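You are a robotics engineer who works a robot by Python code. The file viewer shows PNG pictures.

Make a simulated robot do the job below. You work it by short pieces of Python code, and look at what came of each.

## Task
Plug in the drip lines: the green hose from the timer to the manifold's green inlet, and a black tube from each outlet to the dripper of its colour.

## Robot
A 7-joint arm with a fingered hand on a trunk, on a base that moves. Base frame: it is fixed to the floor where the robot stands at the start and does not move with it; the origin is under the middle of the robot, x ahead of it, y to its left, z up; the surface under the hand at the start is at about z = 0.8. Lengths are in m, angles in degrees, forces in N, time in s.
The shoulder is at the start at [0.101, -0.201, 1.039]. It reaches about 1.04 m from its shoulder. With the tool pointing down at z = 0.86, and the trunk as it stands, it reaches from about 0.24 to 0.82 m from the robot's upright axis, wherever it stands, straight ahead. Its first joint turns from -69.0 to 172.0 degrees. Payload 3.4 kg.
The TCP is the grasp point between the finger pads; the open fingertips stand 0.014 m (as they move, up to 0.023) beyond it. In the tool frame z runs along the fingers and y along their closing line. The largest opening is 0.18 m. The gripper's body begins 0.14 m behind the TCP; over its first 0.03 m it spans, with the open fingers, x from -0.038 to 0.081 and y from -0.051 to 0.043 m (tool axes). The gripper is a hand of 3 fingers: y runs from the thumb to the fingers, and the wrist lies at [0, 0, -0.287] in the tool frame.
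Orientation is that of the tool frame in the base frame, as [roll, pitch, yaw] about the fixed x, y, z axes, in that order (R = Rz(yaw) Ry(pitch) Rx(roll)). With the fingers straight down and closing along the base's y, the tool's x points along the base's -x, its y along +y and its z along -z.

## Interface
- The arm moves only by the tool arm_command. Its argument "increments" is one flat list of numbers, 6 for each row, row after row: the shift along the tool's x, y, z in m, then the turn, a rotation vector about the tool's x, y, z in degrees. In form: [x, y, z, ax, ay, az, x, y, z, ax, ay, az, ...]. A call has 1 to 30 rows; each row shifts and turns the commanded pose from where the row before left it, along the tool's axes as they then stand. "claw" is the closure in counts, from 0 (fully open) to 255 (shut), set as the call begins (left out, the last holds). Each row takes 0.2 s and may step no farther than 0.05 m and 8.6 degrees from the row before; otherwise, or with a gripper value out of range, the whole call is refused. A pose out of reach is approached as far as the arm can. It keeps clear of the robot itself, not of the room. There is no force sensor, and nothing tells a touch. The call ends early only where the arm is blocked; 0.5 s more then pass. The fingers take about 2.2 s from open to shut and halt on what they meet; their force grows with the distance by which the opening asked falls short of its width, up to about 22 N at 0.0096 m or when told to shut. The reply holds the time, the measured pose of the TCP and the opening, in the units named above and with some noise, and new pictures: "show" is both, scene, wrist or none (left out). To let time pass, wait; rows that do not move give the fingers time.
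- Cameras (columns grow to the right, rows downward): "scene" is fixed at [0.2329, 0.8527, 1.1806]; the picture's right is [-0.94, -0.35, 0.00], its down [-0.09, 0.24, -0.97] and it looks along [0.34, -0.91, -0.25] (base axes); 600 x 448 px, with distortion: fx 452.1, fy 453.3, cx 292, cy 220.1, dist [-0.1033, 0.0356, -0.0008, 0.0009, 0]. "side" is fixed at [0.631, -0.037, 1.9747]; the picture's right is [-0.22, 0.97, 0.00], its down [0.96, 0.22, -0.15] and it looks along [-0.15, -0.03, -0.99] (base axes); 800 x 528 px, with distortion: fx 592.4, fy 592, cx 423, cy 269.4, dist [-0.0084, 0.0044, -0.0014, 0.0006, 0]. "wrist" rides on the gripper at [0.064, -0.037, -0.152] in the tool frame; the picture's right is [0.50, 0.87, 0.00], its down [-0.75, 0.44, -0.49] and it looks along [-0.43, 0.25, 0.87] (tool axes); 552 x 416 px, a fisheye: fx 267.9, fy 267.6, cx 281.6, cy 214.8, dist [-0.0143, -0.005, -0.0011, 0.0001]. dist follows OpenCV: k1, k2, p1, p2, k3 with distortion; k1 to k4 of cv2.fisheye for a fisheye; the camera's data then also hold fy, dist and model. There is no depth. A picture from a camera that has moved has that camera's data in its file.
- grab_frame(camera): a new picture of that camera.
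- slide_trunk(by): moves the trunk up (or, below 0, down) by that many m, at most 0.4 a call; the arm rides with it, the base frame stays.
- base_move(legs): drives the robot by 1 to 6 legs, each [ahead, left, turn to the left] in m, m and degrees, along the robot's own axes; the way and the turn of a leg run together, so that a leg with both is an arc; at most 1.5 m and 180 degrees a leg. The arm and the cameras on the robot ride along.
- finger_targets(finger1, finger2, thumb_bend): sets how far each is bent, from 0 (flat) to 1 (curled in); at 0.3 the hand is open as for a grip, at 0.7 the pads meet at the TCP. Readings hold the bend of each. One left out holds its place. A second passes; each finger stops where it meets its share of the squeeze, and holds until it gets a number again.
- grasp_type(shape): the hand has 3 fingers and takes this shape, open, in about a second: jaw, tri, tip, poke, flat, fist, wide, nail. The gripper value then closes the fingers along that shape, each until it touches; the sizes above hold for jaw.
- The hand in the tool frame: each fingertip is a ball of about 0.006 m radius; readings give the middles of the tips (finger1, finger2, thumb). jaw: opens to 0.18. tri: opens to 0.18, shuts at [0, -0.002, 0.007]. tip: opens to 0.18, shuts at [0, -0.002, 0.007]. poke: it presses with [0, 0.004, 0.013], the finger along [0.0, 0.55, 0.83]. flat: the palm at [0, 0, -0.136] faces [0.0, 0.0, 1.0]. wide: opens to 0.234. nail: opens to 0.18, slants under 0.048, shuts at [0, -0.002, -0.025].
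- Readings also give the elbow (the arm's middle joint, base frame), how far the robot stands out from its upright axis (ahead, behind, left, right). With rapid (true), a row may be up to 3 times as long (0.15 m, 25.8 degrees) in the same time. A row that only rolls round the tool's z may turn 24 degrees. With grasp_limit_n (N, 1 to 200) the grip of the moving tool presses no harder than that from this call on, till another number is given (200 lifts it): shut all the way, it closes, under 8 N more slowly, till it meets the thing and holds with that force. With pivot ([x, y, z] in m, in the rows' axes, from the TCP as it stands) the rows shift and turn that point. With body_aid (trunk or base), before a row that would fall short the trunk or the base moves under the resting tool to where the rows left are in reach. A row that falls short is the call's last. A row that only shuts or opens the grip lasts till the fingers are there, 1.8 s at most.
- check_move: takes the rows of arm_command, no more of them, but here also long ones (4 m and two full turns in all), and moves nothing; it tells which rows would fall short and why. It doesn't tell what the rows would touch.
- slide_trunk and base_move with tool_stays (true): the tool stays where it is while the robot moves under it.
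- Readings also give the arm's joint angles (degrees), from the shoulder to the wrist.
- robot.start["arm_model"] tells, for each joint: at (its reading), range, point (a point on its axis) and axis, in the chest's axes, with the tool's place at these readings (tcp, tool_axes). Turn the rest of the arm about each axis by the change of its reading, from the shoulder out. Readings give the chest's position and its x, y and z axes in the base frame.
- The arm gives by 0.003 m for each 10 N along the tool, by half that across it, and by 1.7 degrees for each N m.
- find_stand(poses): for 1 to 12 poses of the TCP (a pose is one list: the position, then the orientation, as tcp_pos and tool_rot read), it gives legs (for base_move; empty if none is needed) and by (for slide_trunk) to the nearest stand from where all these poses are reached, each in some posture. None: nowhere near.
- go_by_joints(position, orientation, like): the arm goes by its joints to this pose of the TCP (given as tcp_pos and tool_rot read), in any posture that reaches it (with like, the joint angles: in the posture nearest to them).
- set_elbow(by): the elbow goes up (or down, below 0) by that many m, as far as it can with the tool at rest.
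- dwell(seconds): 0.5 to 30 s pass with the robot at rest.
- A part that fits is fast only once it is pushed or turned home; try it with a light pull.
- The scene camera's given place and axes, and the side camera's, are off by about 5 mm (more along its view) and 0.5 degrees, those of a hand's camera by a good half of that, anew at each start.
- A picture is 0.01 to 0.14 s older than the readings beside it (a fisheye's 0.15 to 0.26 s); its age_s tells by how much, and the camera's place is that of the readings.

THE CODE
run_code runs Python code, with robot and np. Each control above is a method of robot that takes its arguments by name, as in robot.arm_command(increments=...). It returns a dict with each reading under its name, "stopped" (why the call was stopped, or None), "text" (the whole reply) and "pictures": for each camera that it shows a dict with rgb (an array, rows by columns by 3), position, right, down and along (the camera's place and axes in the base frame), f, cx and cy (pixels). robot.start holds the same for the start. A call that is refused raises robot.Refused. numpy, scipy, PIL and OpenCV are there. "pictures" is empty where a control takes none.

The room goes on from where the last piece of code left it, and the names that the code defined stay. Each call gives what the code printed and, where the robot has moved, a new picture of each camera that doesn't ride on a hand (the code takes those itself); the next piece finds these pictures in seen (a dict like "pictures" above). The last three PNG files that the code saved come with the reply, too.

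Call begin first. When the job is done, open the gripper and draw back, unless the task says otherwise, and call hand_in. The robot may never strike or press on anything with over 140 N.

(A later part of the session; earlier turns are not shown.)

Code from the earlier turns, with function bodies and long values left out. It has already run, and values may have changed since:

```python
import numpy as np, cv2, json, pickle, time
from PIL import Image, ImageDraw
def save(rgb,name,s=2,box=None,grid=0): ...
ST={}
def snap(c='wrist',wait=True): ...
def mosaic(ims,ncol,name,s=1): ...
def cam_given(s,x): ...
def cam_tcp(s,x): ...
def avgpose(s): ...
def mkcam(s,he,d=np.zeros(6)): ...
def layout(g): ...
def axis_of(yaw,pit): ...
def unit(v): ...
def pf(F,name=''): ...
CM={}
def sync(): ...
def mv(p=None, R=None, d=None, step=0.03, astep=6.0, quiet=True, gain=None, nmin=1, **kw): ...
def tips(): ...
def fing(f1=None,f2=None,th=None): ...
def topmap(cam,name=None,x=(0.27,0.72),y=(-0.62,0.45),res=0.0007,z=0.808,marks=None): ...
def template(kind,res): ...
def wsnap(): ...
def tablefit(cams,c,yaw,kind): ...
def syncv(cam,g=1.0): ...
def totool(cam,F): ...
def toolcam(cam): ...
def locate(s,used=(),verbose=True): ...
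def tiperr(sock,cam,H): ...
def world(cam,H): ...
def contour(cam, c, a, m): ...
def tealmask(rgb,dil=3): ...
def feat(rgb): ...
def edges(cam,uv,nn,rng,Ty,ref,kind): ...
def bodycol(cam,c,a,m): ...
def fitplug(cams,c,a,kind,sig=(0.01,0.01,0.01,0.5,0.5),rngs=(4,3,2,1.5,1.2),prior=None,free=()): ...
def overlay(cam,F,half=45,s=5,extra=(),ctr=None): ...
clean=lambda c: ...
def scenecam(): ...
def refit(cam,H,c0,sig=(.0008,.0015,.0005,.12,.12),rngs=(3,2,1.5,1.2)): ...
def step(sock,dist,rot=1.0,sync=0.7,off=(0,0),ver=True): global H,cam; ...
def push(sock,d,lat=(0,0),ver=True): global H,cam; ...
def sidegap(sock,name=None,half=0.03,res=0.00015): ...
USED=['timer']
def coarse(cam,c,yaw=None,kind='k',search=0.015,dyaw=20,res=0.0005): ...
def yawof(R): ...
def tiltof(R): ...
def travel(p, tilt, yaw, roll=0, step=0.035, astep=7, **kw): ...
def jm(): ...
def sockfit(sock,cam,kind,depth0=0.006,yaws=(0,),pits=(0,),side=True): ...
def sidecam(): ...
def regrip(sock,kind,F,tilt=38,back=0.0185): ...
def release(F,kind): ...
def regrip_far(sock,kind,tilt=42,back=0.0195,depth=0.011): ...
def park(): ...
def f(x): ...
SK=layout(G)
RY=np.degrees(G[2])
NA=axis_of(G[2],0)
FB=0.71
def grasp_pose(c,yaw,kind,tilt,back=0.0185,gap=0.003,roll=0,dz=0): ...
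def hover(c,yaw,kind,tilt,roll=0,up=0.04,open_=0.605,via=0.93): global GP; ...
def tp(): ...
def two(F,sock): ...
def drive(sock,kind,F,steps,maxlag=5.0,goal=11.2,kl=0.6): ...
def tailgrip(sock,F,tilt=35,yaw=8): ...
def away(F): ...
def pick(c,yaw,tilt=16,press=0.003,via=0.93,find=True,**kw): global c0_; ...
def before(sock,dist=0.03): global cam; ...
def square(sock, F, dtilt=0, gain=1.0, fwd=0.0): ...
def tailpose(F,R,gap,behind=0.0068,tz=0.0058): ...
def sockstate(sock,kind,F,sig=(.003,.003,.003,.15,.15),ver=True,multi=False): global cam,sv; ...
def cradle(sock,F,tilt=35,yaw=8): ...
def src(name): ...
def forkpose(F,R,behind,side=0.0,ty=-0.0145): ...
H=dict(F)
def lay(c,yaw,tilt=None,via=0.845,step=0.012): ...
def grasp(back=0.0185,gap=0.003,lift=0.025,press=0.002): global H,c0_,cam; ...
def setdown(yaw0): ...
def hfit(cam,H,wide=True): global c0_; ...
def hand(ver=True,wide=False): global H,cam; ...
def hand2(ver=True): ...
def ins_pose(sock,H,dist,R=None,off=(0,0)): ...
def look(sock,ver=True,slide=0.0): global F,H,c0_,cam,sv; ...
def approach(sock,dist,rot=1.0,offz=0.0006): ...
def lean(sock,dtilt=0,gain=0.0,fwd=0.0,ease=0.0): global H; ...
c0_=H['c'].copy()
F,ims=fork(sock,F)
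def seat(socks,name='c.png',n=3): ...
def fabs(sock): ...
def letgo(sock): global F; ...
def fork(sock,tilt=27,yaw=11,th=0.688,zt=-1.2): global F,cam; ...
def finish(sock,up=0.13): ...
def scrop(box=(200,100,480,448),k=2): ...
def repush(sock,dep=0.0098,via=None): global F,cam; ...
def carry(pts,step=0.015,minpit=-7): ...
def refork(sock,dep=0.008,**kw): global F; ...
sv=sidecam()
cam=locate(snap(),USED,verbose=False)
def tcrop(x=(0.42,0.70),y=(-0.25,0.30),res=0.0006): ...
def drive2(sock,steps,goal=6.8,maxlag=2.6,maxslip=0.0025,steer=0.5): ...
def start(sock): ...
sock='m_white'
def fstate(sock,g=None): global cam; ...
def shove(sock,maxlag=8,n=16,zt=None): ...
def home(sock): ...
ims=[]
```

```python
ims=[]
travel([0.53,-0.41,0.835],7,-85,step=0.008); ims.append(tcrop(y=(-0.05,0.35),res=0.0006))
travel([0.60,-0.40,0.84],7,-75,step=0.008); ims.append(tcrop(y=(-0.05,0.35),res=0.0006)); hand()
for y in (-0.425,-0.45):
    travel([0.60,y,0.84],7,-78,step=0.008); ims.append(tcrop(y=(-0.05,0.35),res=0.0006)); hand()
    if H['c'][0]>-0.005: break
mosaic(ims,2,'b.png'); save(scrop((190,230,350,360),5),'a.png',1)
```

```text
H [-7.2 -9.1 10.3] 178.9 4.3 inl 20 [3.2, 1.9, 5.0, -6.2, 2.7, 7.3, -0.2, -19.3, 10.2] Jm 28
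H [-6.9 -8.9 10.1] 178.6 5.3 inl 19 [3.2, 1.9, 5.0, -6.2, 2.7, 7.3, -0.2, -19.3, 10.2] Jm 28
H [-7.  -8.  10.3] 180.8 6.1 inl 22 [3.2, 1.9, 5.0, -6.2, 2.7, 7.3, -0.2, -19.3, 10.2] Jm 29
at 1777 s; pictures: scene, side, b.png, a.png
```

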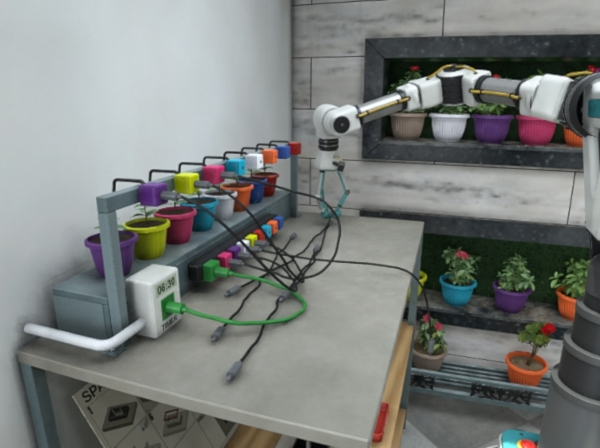

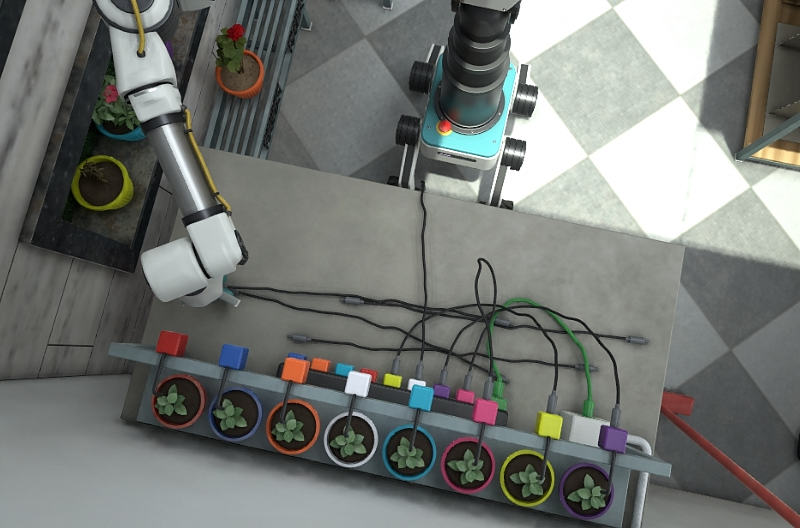

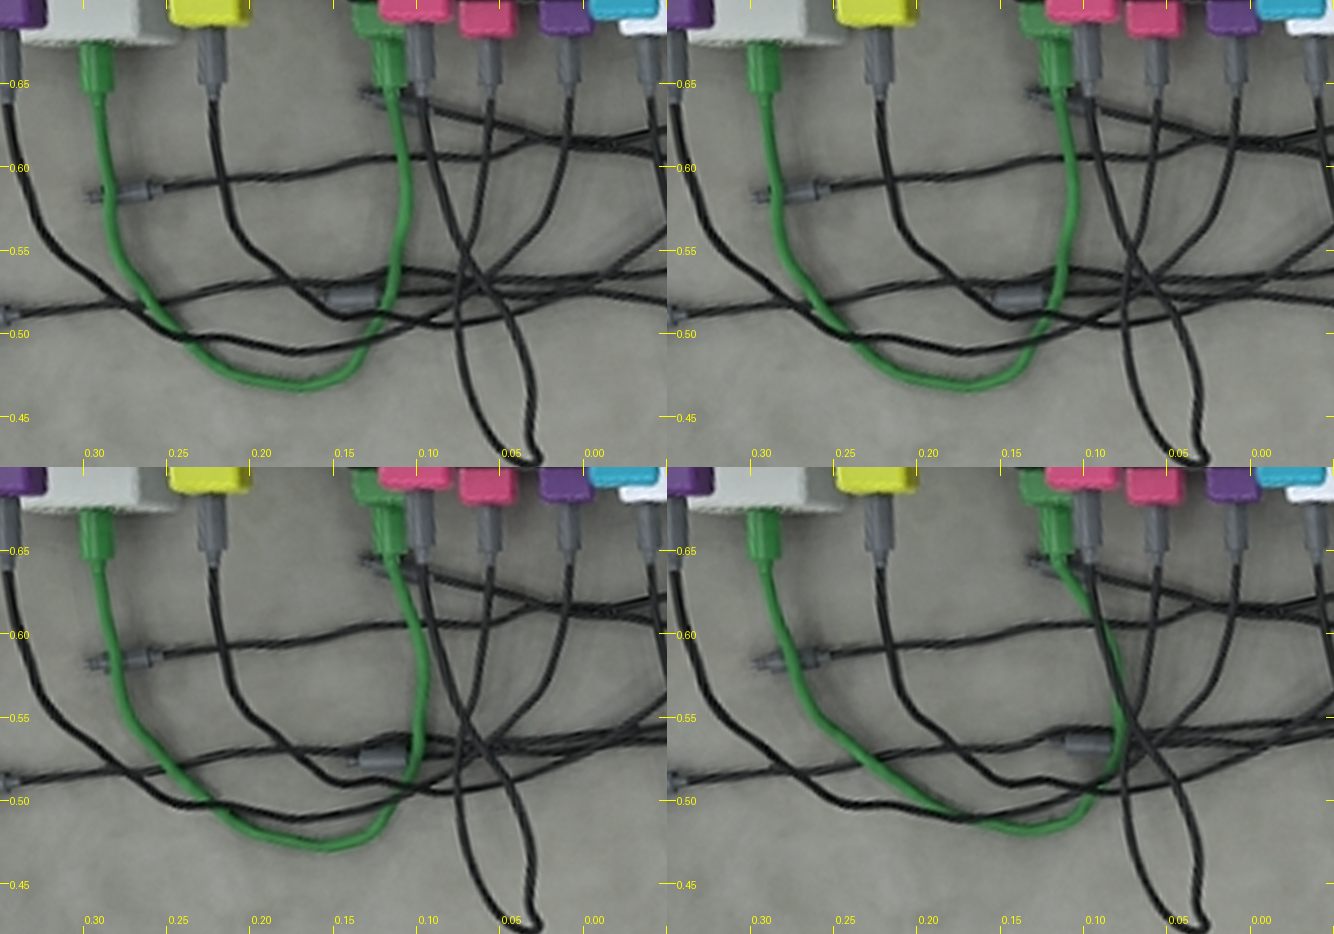

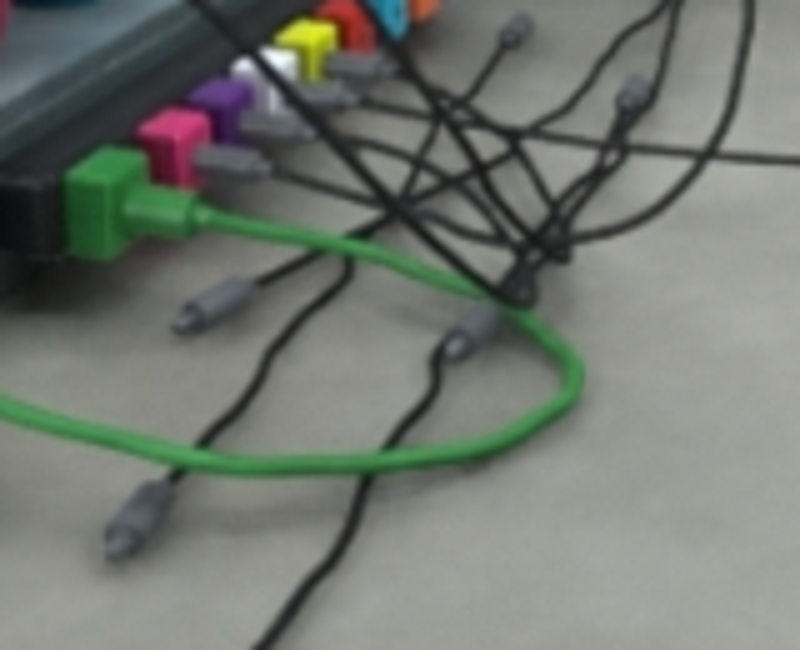

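```python
ims=[]; i2=[]
for y in (-0.46,-0.47,-0.48):
    travel([0.59,y,0.835],7,-78,step=0.005); ims.append(tcrop(y=(-0.05,0.35),res=0.0007)); hand(); i2.append(scrop((190,230,350,360),4)); print((ST['p']-CM['p'])*1000)
    if H['c'][0]>-0.0058: break
mosaic(ims,3,'b.png'); mosaic(i2,3,'a.png')
```

```text
H [-7.1 -8.2 10.5] 180.1 6.1 inl 20 [3.2, 1.9, 5.0, -6.2, 2.7, 7.3, -0.2, -19.3, 10.2] Jm 27
[ 0.6 -1.1 -0.4]
H [-7.2 -8.  10.5] 181.1 6.3 inl 21 [3.3, 1.8, 5.0, -6.2, 2.7, 7.3, -0.2, -20.0, 10.6] Jm 27
[ 0.1 -0.5 -1.1]
H [-7.2 -8.3 10.7] 179.7 5.5 inl 19 [3.3, 1.8, 5.0, -6.2, 2.7, 7.3, -0.2, -20.0, 10.6] Jm 28
[ 0.  -0.7 -0.2]
at 1783 s; pictures: scene, side, b.png, a.png
```

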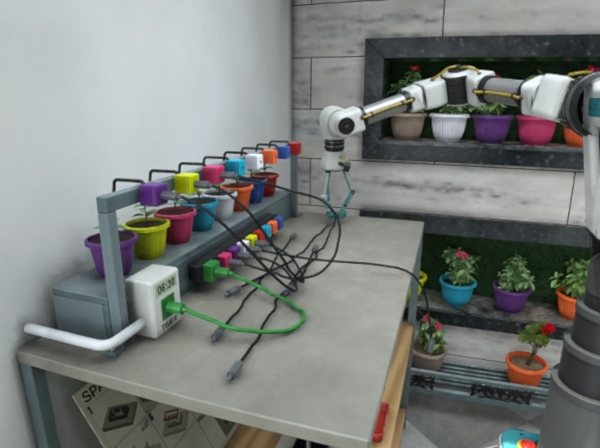

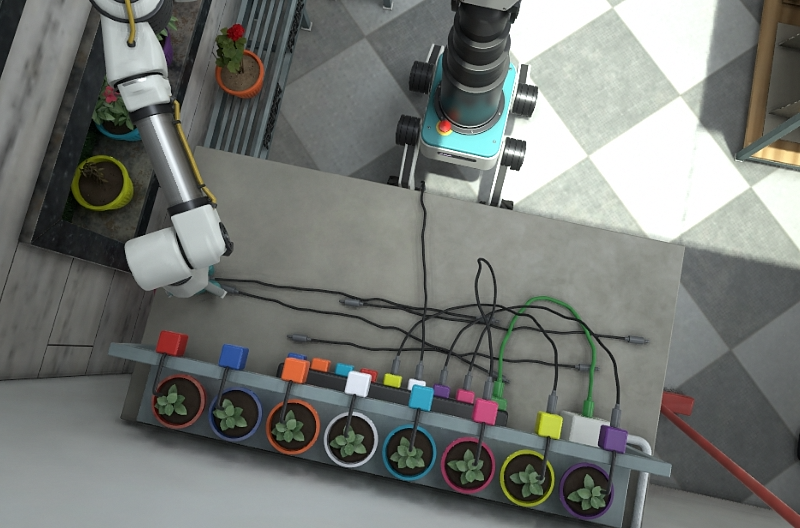

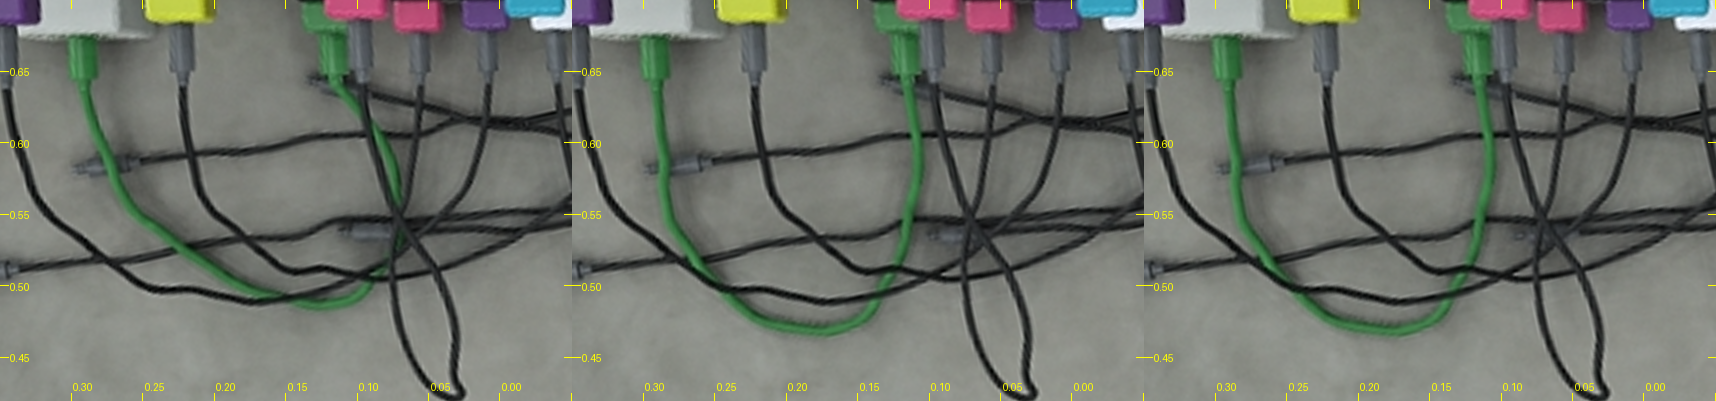

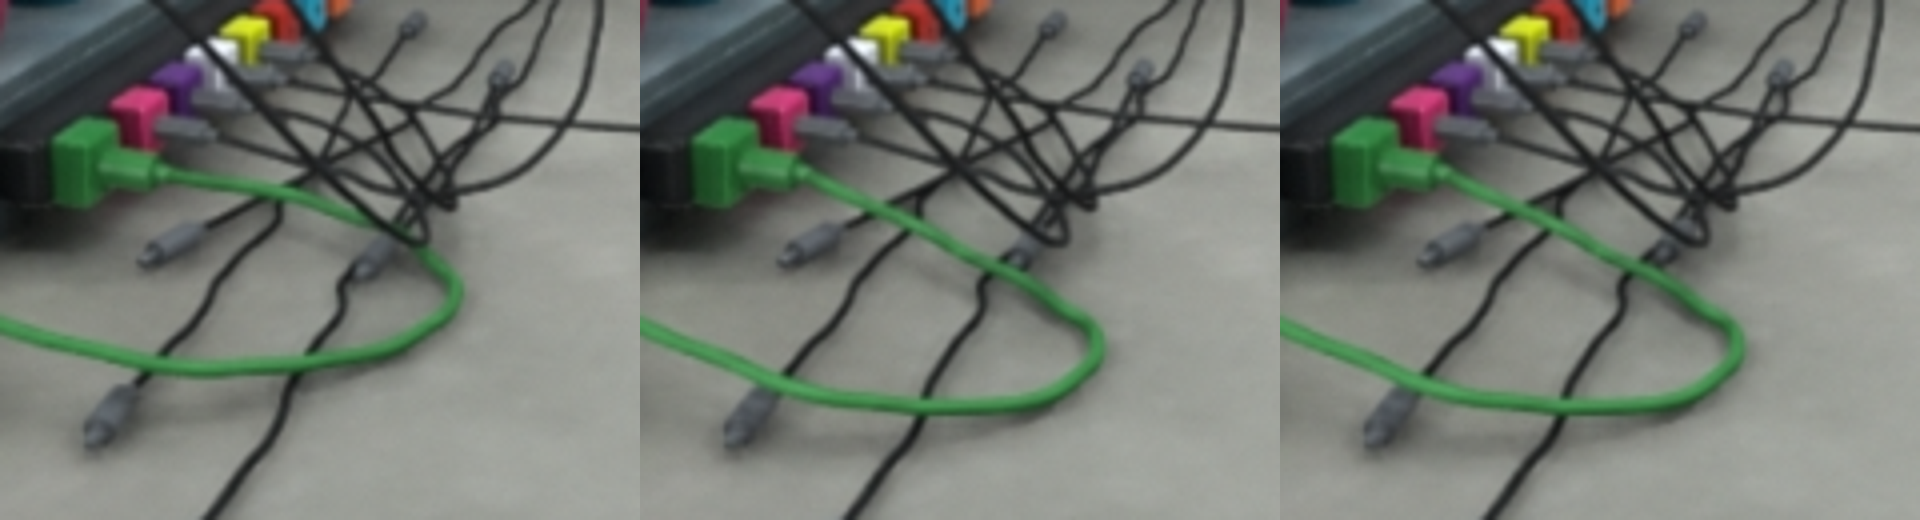

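```python
ims=[]
for x,y in ((0.56,-0.52),(0.53,-0.57),(0.51,-0.62),(0.50,-0.67)):
    travel([x,y,0.85],7,-85,step=0.008); ims.append(tcrop(y=(-0.30,0.20),res=0.0007)); hand()
    if H['c'][0]>-0.0055: break
mosaic(ims,2,'b.png'); print(jm(),ST['r']['elbow'])
```

```text
H [-7.2 -8.2 10.7] 179.9 5.8 inl 22 [3.3, 1.8, 5.0, -6.2, 2.7, 7.3, -0.2, -20.0, 10.6] Jm 28
H [-7.2 -8.2 10.5] 180.6 4.9 inl 23 [3.3, 1.8, 5.0, -6.2, 2.7, 7.3, -0.2, -20.0, 10.6] Jm 24
H [-7.4 -9.  10.5] 179.0 3.3 inl 23 [3.3, 1.8, 5.0, -6.2, 2.7, 7.3, -0.2, -20.0, 10.6] Jm 24
H [-7.5 -9.  10.6] 178.5 3.5 inl 20 [3.3, 1.8, 5.0, -6.2, 2.7, 7.3, -0.2, -20.0, 10.6] Jm 24
(array([ 115.4,   67.4, -123.2,   84.5,   91.6,  -77.3,   10.4]), np.float64(23.799999999999997)) [0.1294, -0.6139, 1.2088]
at 1795 s; pictures: scene, side, b.png
```

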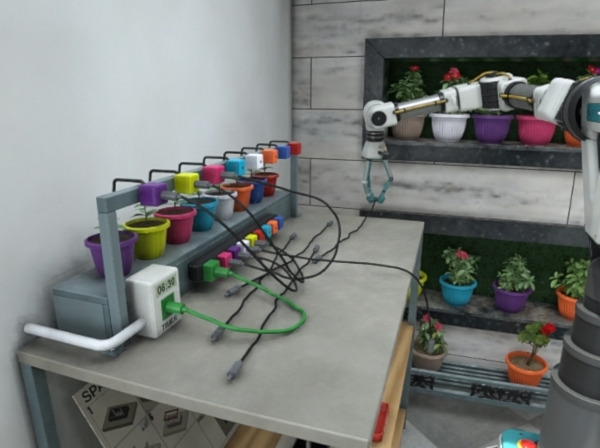

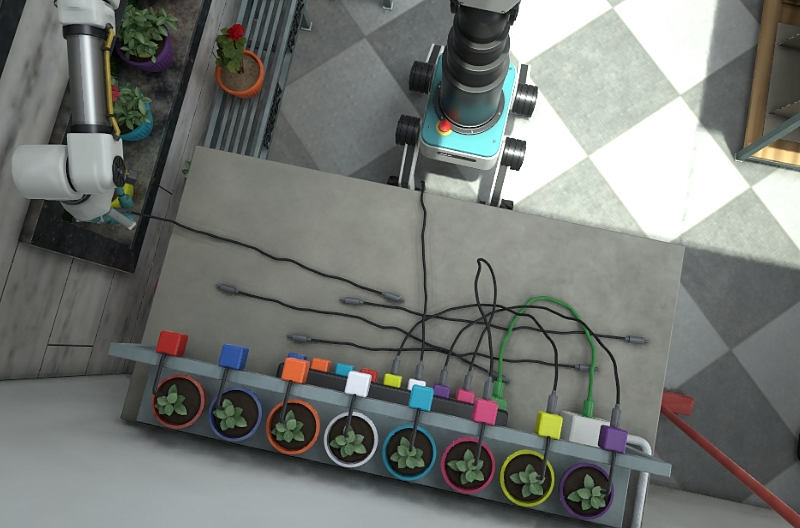

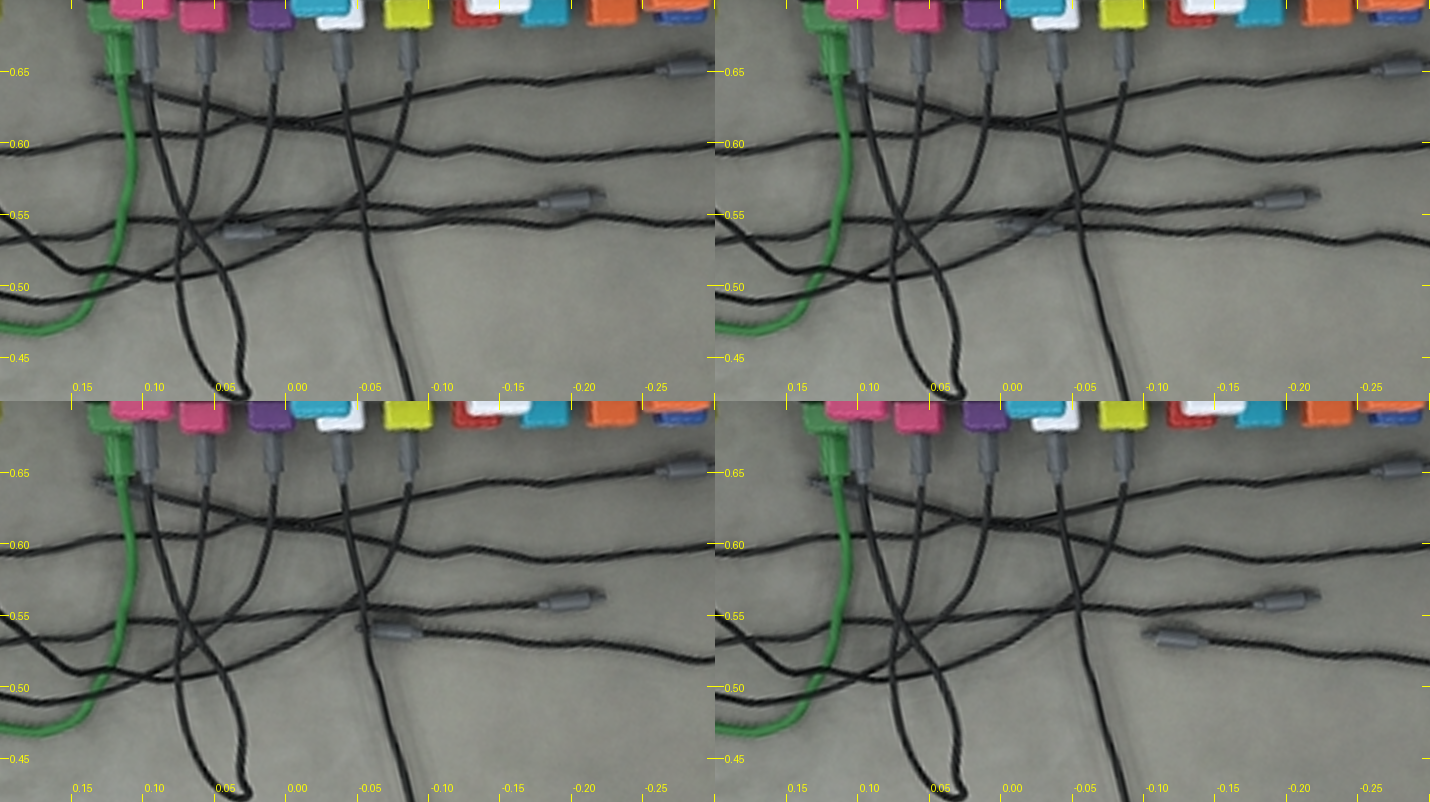

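```python
pts=[([0.49,-0.64,1.0],12,-78),([0.49,-0.58,1.15],22,-62),([0.50,-0.52,1.28],32,-45),([0.53,-0.47,1.385],42,-25)]
ok=carry(pts,step=0.012); robot.dwell(seconds=2); save(scrop((260,0,480,330),3),'b.png',1); print(jm())
```

```text
H [-7.6 -8.8 10.5] 179.8 2.5 inl 23 [3.3, 1.8, 5.0, -6.2, 2.7, 7.3, 0.2, -19.6, 10.2] Jm 20
H [-7.7 -8.4 10.6] 180.3 2.1 inl 25 [3.3, 1.8, 5.0, -6.2, 2.7, 7.3, 0.2, -19.6, 10.2] Jm 9
H [-7.9 -8.4 10.6] 180.0 1.5 inl 27 [3.3, 1.8, 5.0, -6.2, 2.7, 7.3, 0.2, -19.6, 10.2] Jm 7
H [-7.9 -8.4 10.5] 179.4 -0.2 inl 27 [3.3, 1.8, 5.0, -6.2, 2.7, 7.3, 0.0, -20.0, 10.2] Jm 14
(array([ 150.1,   52.8, -101. ,   97.7,   87.2, -101.5,  -28.4]), np.float64(13.5))
at 1818 s; pictures: scene, side, a.png, b.png
```

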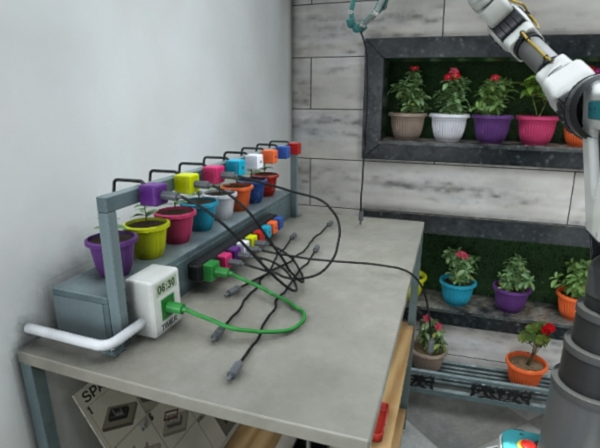

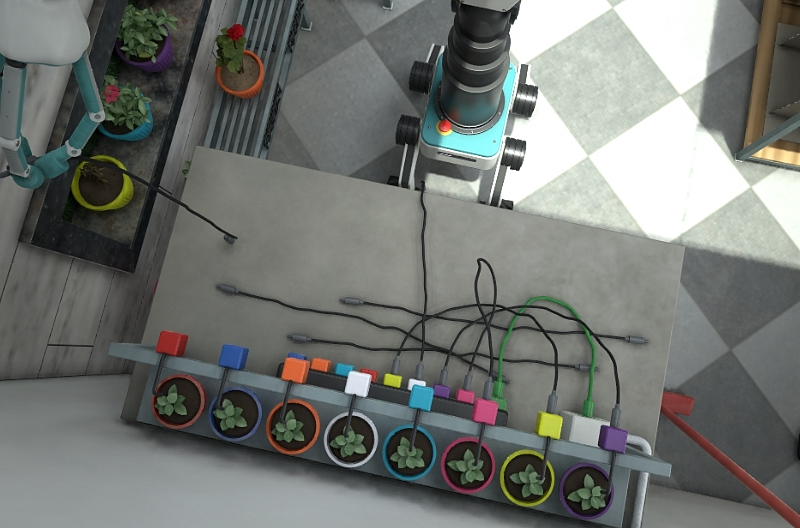

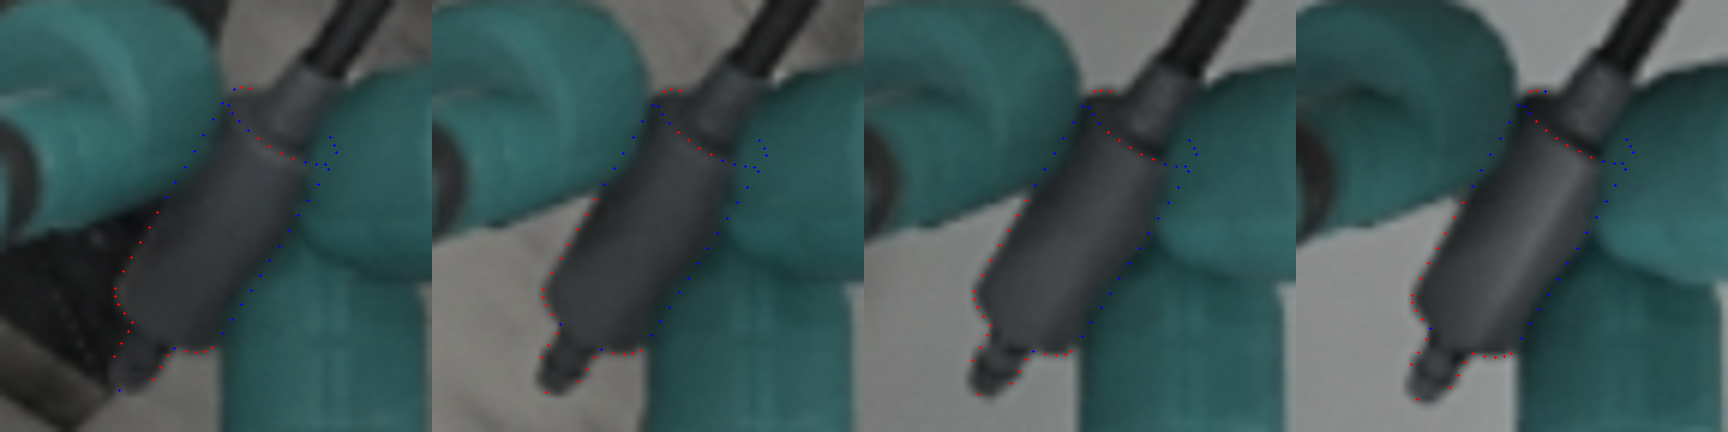

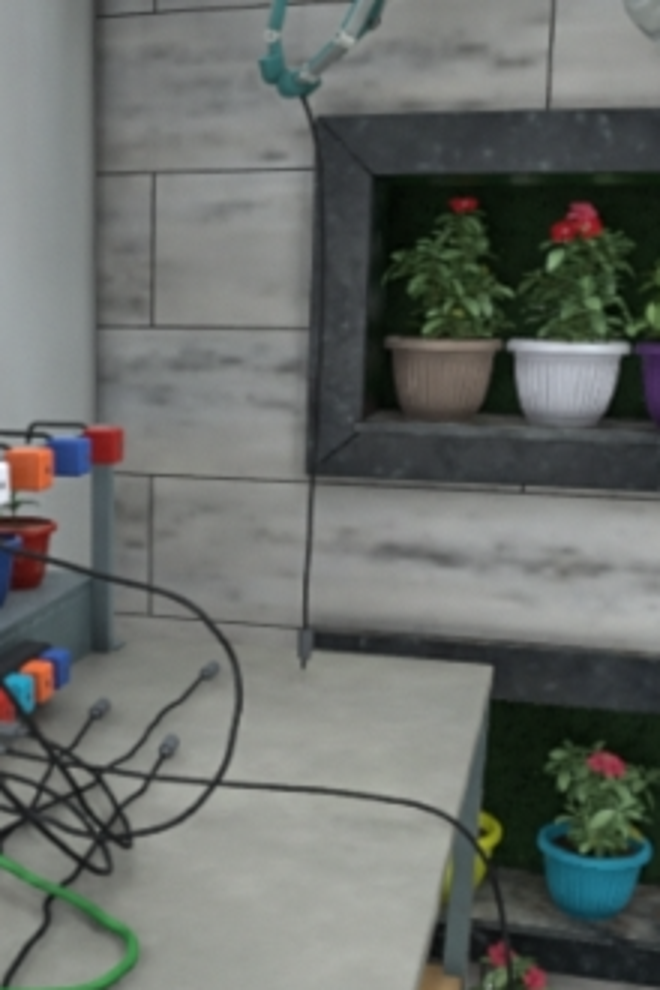

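```python
ims=[]
for p,t,y in [([0.55,-0.41,1.36],40,10),([0.56,-0.27,1.29],35,45),([0.57,-0.15,1.20],25,65)]:
    travel(p,t,y,step=0.01); ims.append(scrop((260,60,480,330),2)); print(jm())
hand(); mosaic(ims,3,'b.png')
```

```text
(array([145.3,  57.4, -95. ,  95.9, 101.1, -89.2, -59.6]), np.float64(24.69999999999999))
(array([134.8,  50.7, -89.9,  92.5, 116.4, -83.4, -86.4]), np.float64(31.599999999999994))
(array([126. ,  36.4, -90. ,  87.5, 118.8, -84.3, -99.2]), np.float64(30.700000000000003))
H [-8.4 -8.2 11. ] 179.4 -2.0 inl 22 [3.6, 1.3, 4.1, -6.2, 2.7, 7.3, 0.0, -20.0, 10.2] Jm 31
at 1836 s; pictures: scene, side, b.png
```

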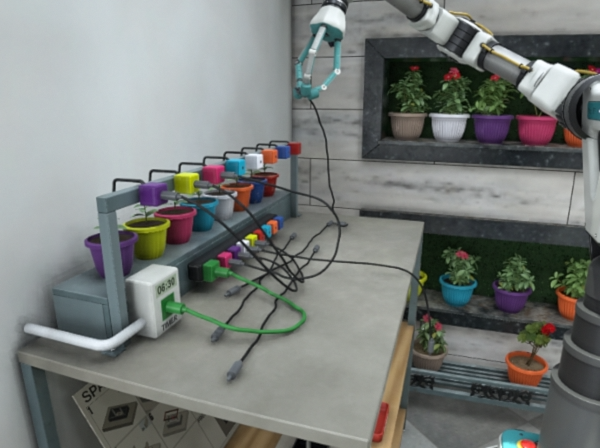

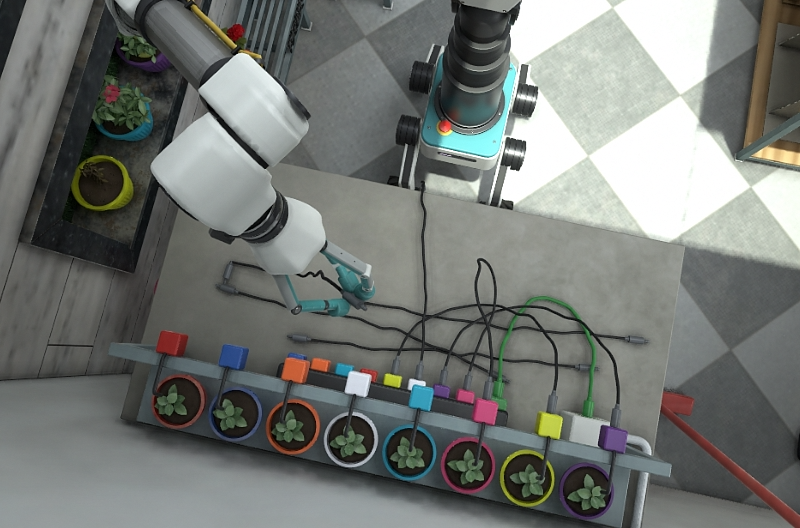

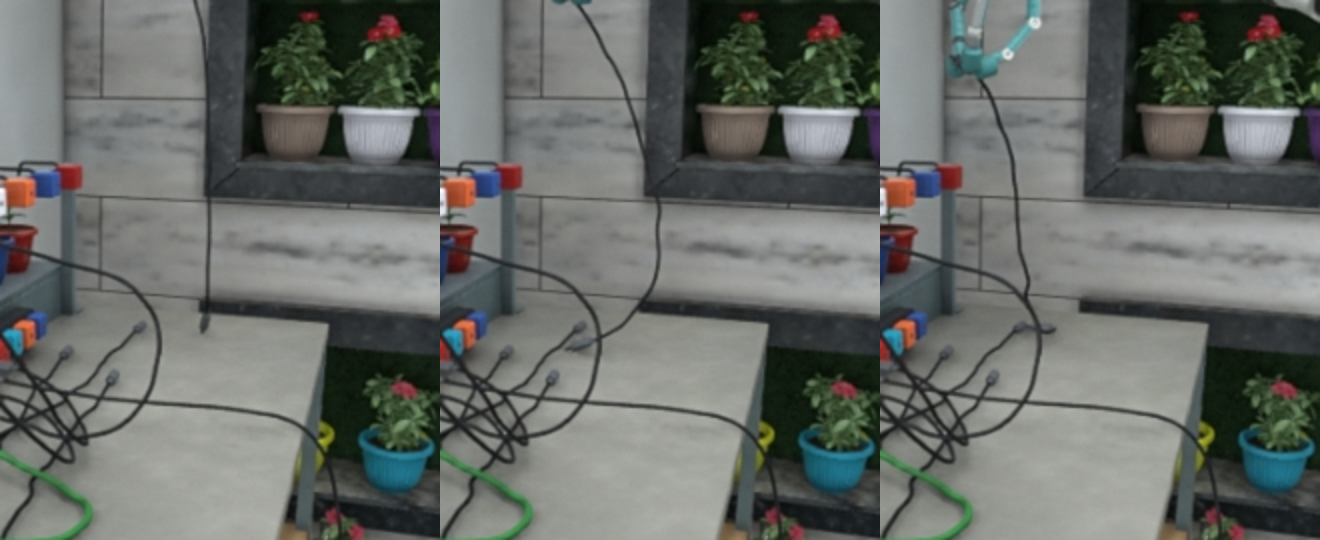

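```python
ims=[]
for p,t,y in [([0.56,-0.035,1.175],18,50),([0.58,-0.025,1.10],10,25)]:
    travel(p,t,y,step=0.008,astep=3); ims.append(scrop((260,60,480,330),2)); print(jm())
hand(); mosaic(ims,3,'b.png'); topmap(sidecam(),'a.png',y=(-0.62,0.1))
```

```text
(array([128.2,  21.5, -95.2,  87.2, 115.2, -81.3, -73.5]), np.float64(33.7))
(array([ 126.6,   12.3, -103.8,   80.9,  114.5,  -81.8,  -50.1]), np.float64(33.2))
H [-8.2 -8.  10.1] 181.0 -4.2 inl 21 [3.6, 1.3, 4.1, -6.0, 2.8, 7.1, 0.0, -20.0, 10.2] Jm 33
at 1846 s; pictures: scene, side, b.png, a.png
```

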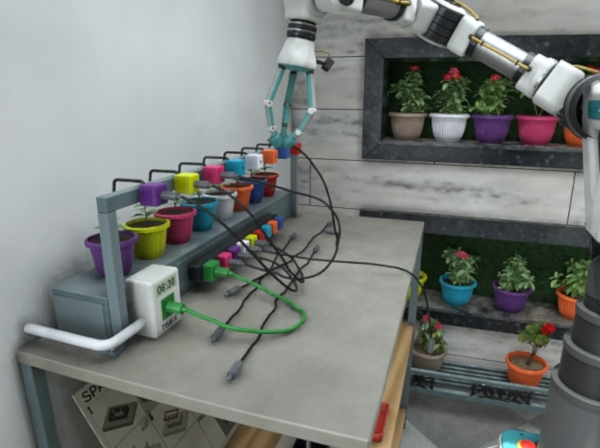

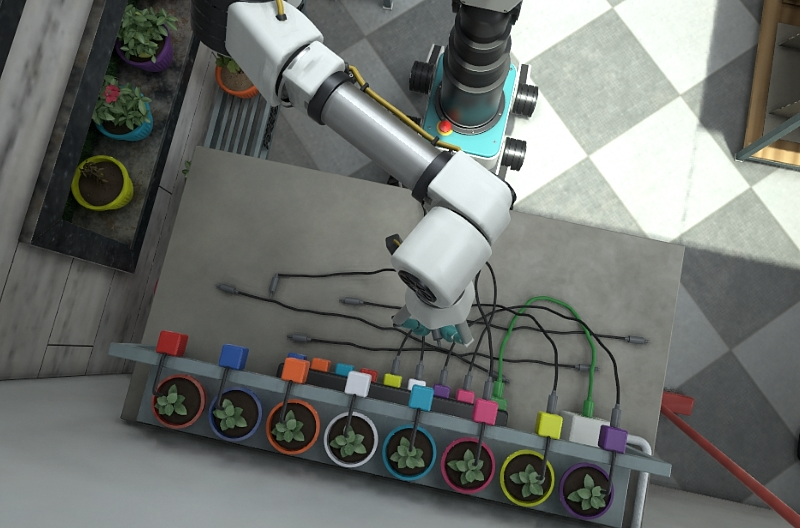

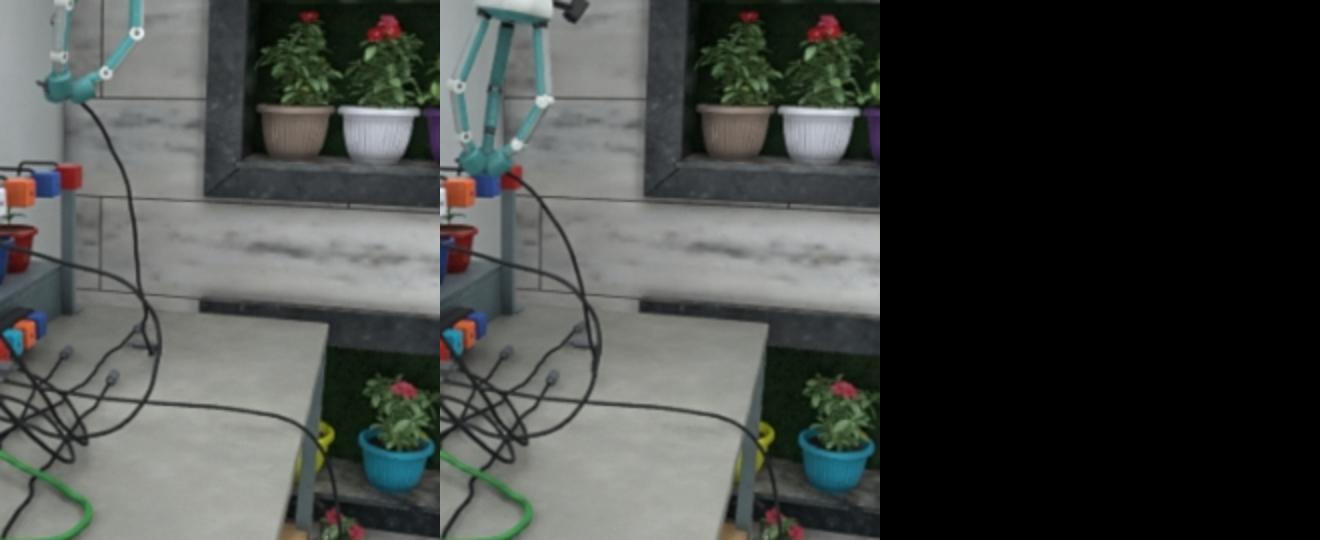

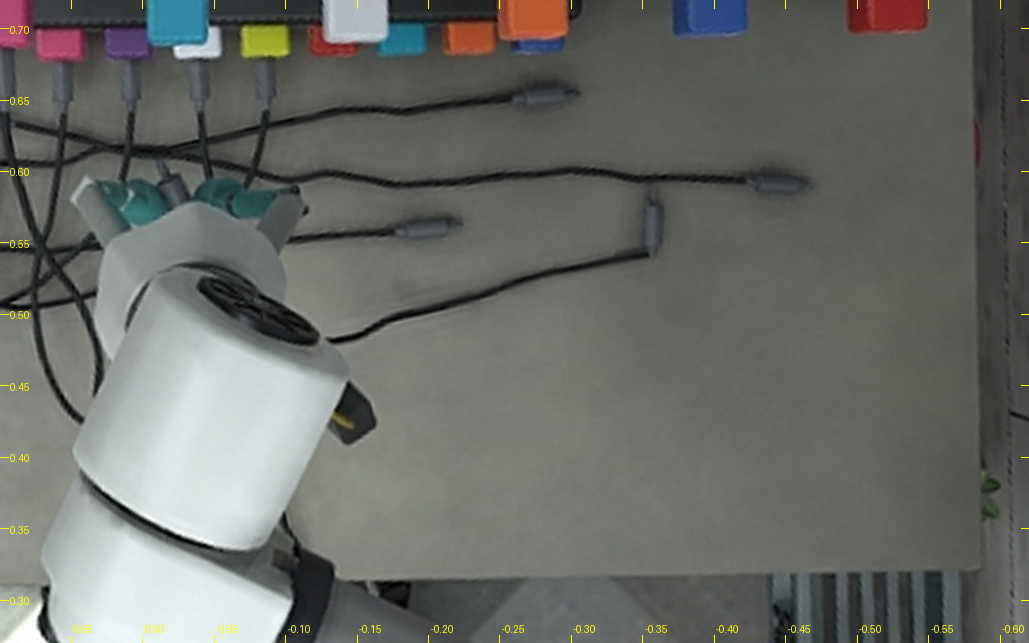

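```python
sock='d_cyan'; MINT=2
travel([0.60,-0.022,1.055],4,3,step=0.008,astep=3); before(sock); start(sock)
```

```text
H [-8.8 -8.3 10.3] 184.7 -7.7 inl 19 [3.6, 1.3, 4.1, -6.2, 4.5, 6.5, 0.0, -20.0, 10.2] Jm 28
H [-8.2 -9.2 10.6] 178.1 -5.9 inl 19 [3.6, 1.3, 4.1, -6.2, 4.5, 6.5, 0.0, -20.0, 10.2] Jm 26
before (array([-30.0391,   1.9575,  -1.9694]), array([6.5581, 7.7707])) 3
H [-7.8 -7.3 10.9] 184.0 0.8 inl 20 tip [-12.3  -0.4  -2. ] ang [-5.9  1.2] lag [-0.1  0.3  0.7] n 2 tilt 2
H [-7.9 -8.5 10.7] 179.1 -3.5 inl 22 tip [-4.8  2.1  2.5] ang [1.9 5.3] lag [ 0.2  1.  -0.1] n 2 tilt 2
H [-8.  -8.4 10.9] 179.5 -4.1 inl 22 tip [-2.7 -1.   0.5] ang [1.5 6. ] lag [ 0.2 -0.9 -0.2] n 2 tilt 2
corr [0.8 0.7 0. ]
H [-8.4 -8.1 10.8] 180.7 -5.5 inl 22 tip [ 1.2 -0.3  1.7] ang [0.4 7.3] lag [-0.2 -0.2  0.4] n 2 tilt 2
H [-7.6 -8.4 10.5] 178.7 -2.0 inl 20 tip [2.4 0.2 0.5] ang [2.4 3.8] lag [-0.2 -0.2  0.6] n 2 tilt 2
H [-7.2 -8.7 10.4] 179.9 -1.0 inl 19 tip [ 3.7 -0.1  0.5] ang [1.2 2.8] lag [-0.6  0.1  0.5] n 2 tilt 2
H [-7.3 -8.8 10.6] 179.4 -0.7 inl 21 tip [5.6 0.1 0.2] ang [1.7 2.4] lag [-0.7  0.2  0.5] n 1 tilt 2
H [-7.1 -8.8 10.7] 180.2 -0.6 inl 19 tip [ 6.8 -0.4  0.5] ang [0.7 2.3] lag [-0.9 -0.1  0.8] n 1 tilt 2
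H [-6.5 -8.7 10.9] 180.8 0.6 inl 19 tip [ 6.8 -0.4  0.1] ang [0.1 0.9] lag [-1.7  0.   1. ] n 1 tilt 2
at 1867 s; pictures: scene, side, a.png
```

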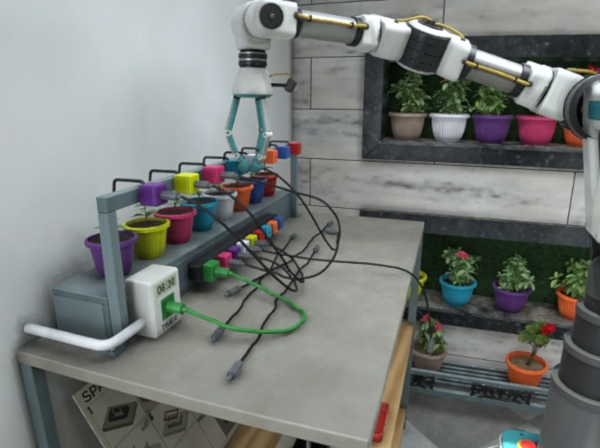

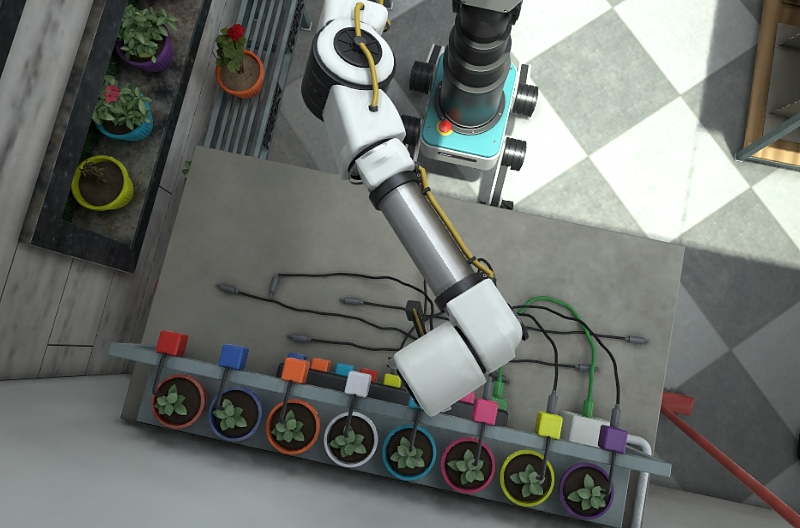

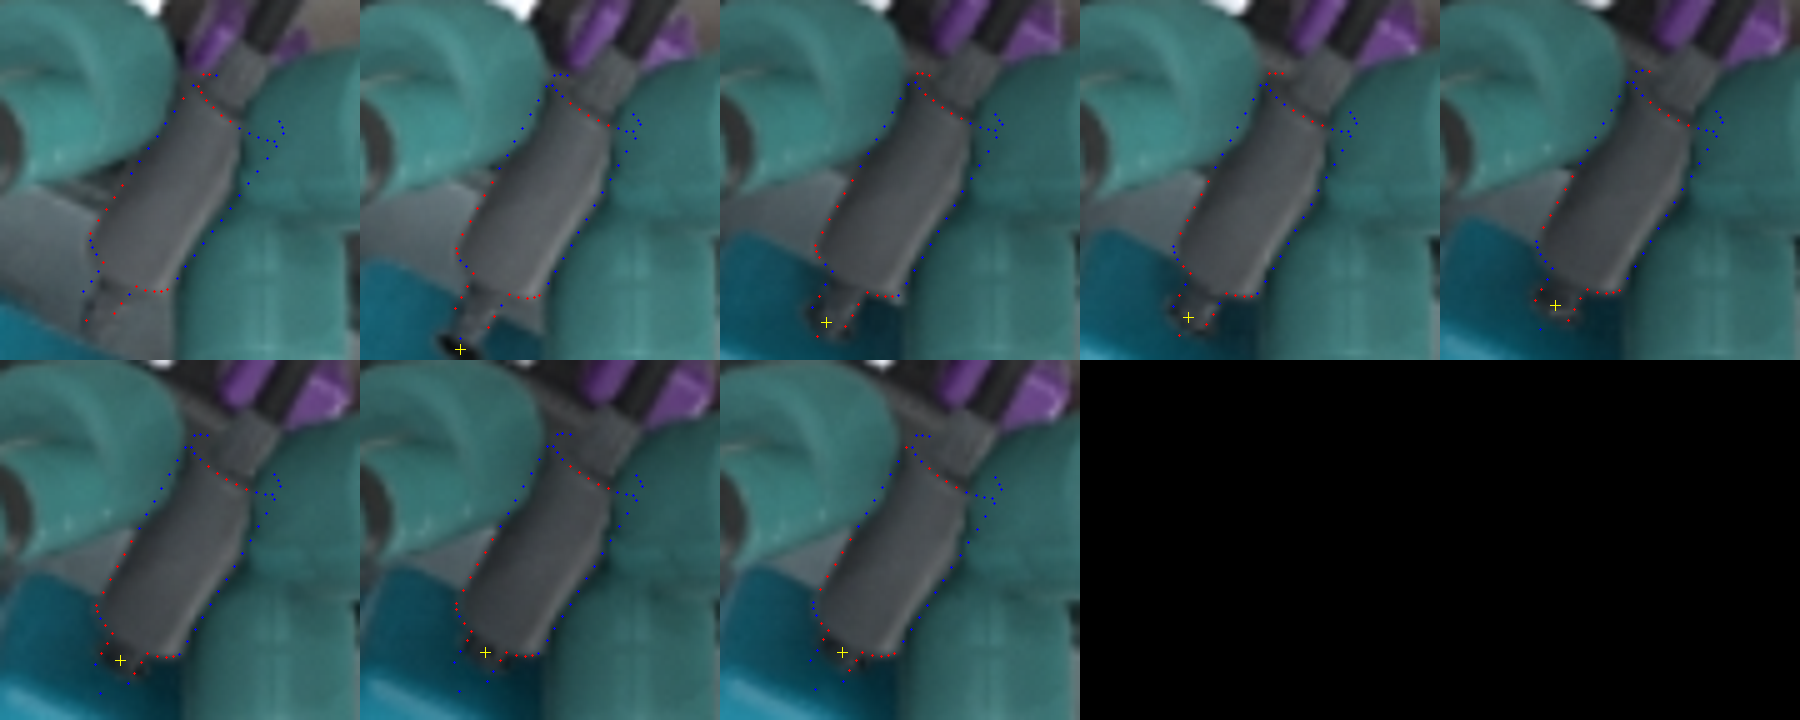

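```python
open('lib27.py','w').write('''
def letgo(sock):
    global F,cam,sv
    dep=np.clip(F['tip'][0]/1000,0.005,0.008)
    mv(d=F['lag']/1000*0.8,nmin=3,gain=0); fing(th=0.615); mv(d=CM['R']@[0,0.003,0],nmin=3,gain=0); fing(FB,FB)
    a=axis_of(np.radians(RY),np.radians(3.5)); F=dict(F); F['a']=a; F['c']=SK[sock]+[0,0,0.0007]+a*(dep-0.0257)
    cam=locate(snap(),USED+[sock],verbose=False); sv=sidecam(); return two(F,sock)
''')
exec(compile(open('lib27.py').read(),'lib27.py','exec'))
home(sock)
```

```text
tip [6.5 0.4 1.2] ang [2.3 4.9] inl 38 lag [-1.3 -0.   0.4] n 4 fing [[-39, 17, -5], [-24, 15, 3], [-23, -14, 0]]
fork middle [-43.3   0.7  -2.6] half 4.3 lag [ 0.3 -0.7 -0.1]
fork middle [-42.8   0.9  -2.1] half 4.3 lag [-0.2  0.  -0.2]
fork [-41.7  -0.2  -1.3] half 5.2 front -41.5 thumb -41.9 lag [-0.8 -0.4 -0.3] n 5
fork [-41.   -0.4  -1.9] half 5.0 front -41.2 thumb -40.8 lag [-1.6 -0.4 -0.1] n 5
fork [-39.1  -0.1  -2. ] half 5.3 front -39.2 thumb -38.9 lag [-1.8 -0.3 -0.5] n 5
fork [-37.8  -3.1  -5.3] half 5.5 front -39.9 thumb -35.7 lag [-3.   1.3 -0.9] n 4
fork [-36.6   0.6  -2.8] half 4.5 front -37.3 thumb -35.9 lag [-2.5 -0.8 -0.7] n 4
fork [-36.9   2.3  -3.8] half 3.9 front -37.5 thumb -36.3 lag [-4.3  0.1 -1.1] n 4
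fork [-36.2   2.2  -4. ] half 3.9 front -36.8 thumb -35.6 lag [-5.6  0.6 -0.8] n 4
fork [-24.8   0.1  -5.9] half 7.9 front -24.6 thumb -25.0 lag [ 2.6 -1.4 -1. ] n 3
at 1904 s; pictures: scene, side, c.png, b.png, a.png
```

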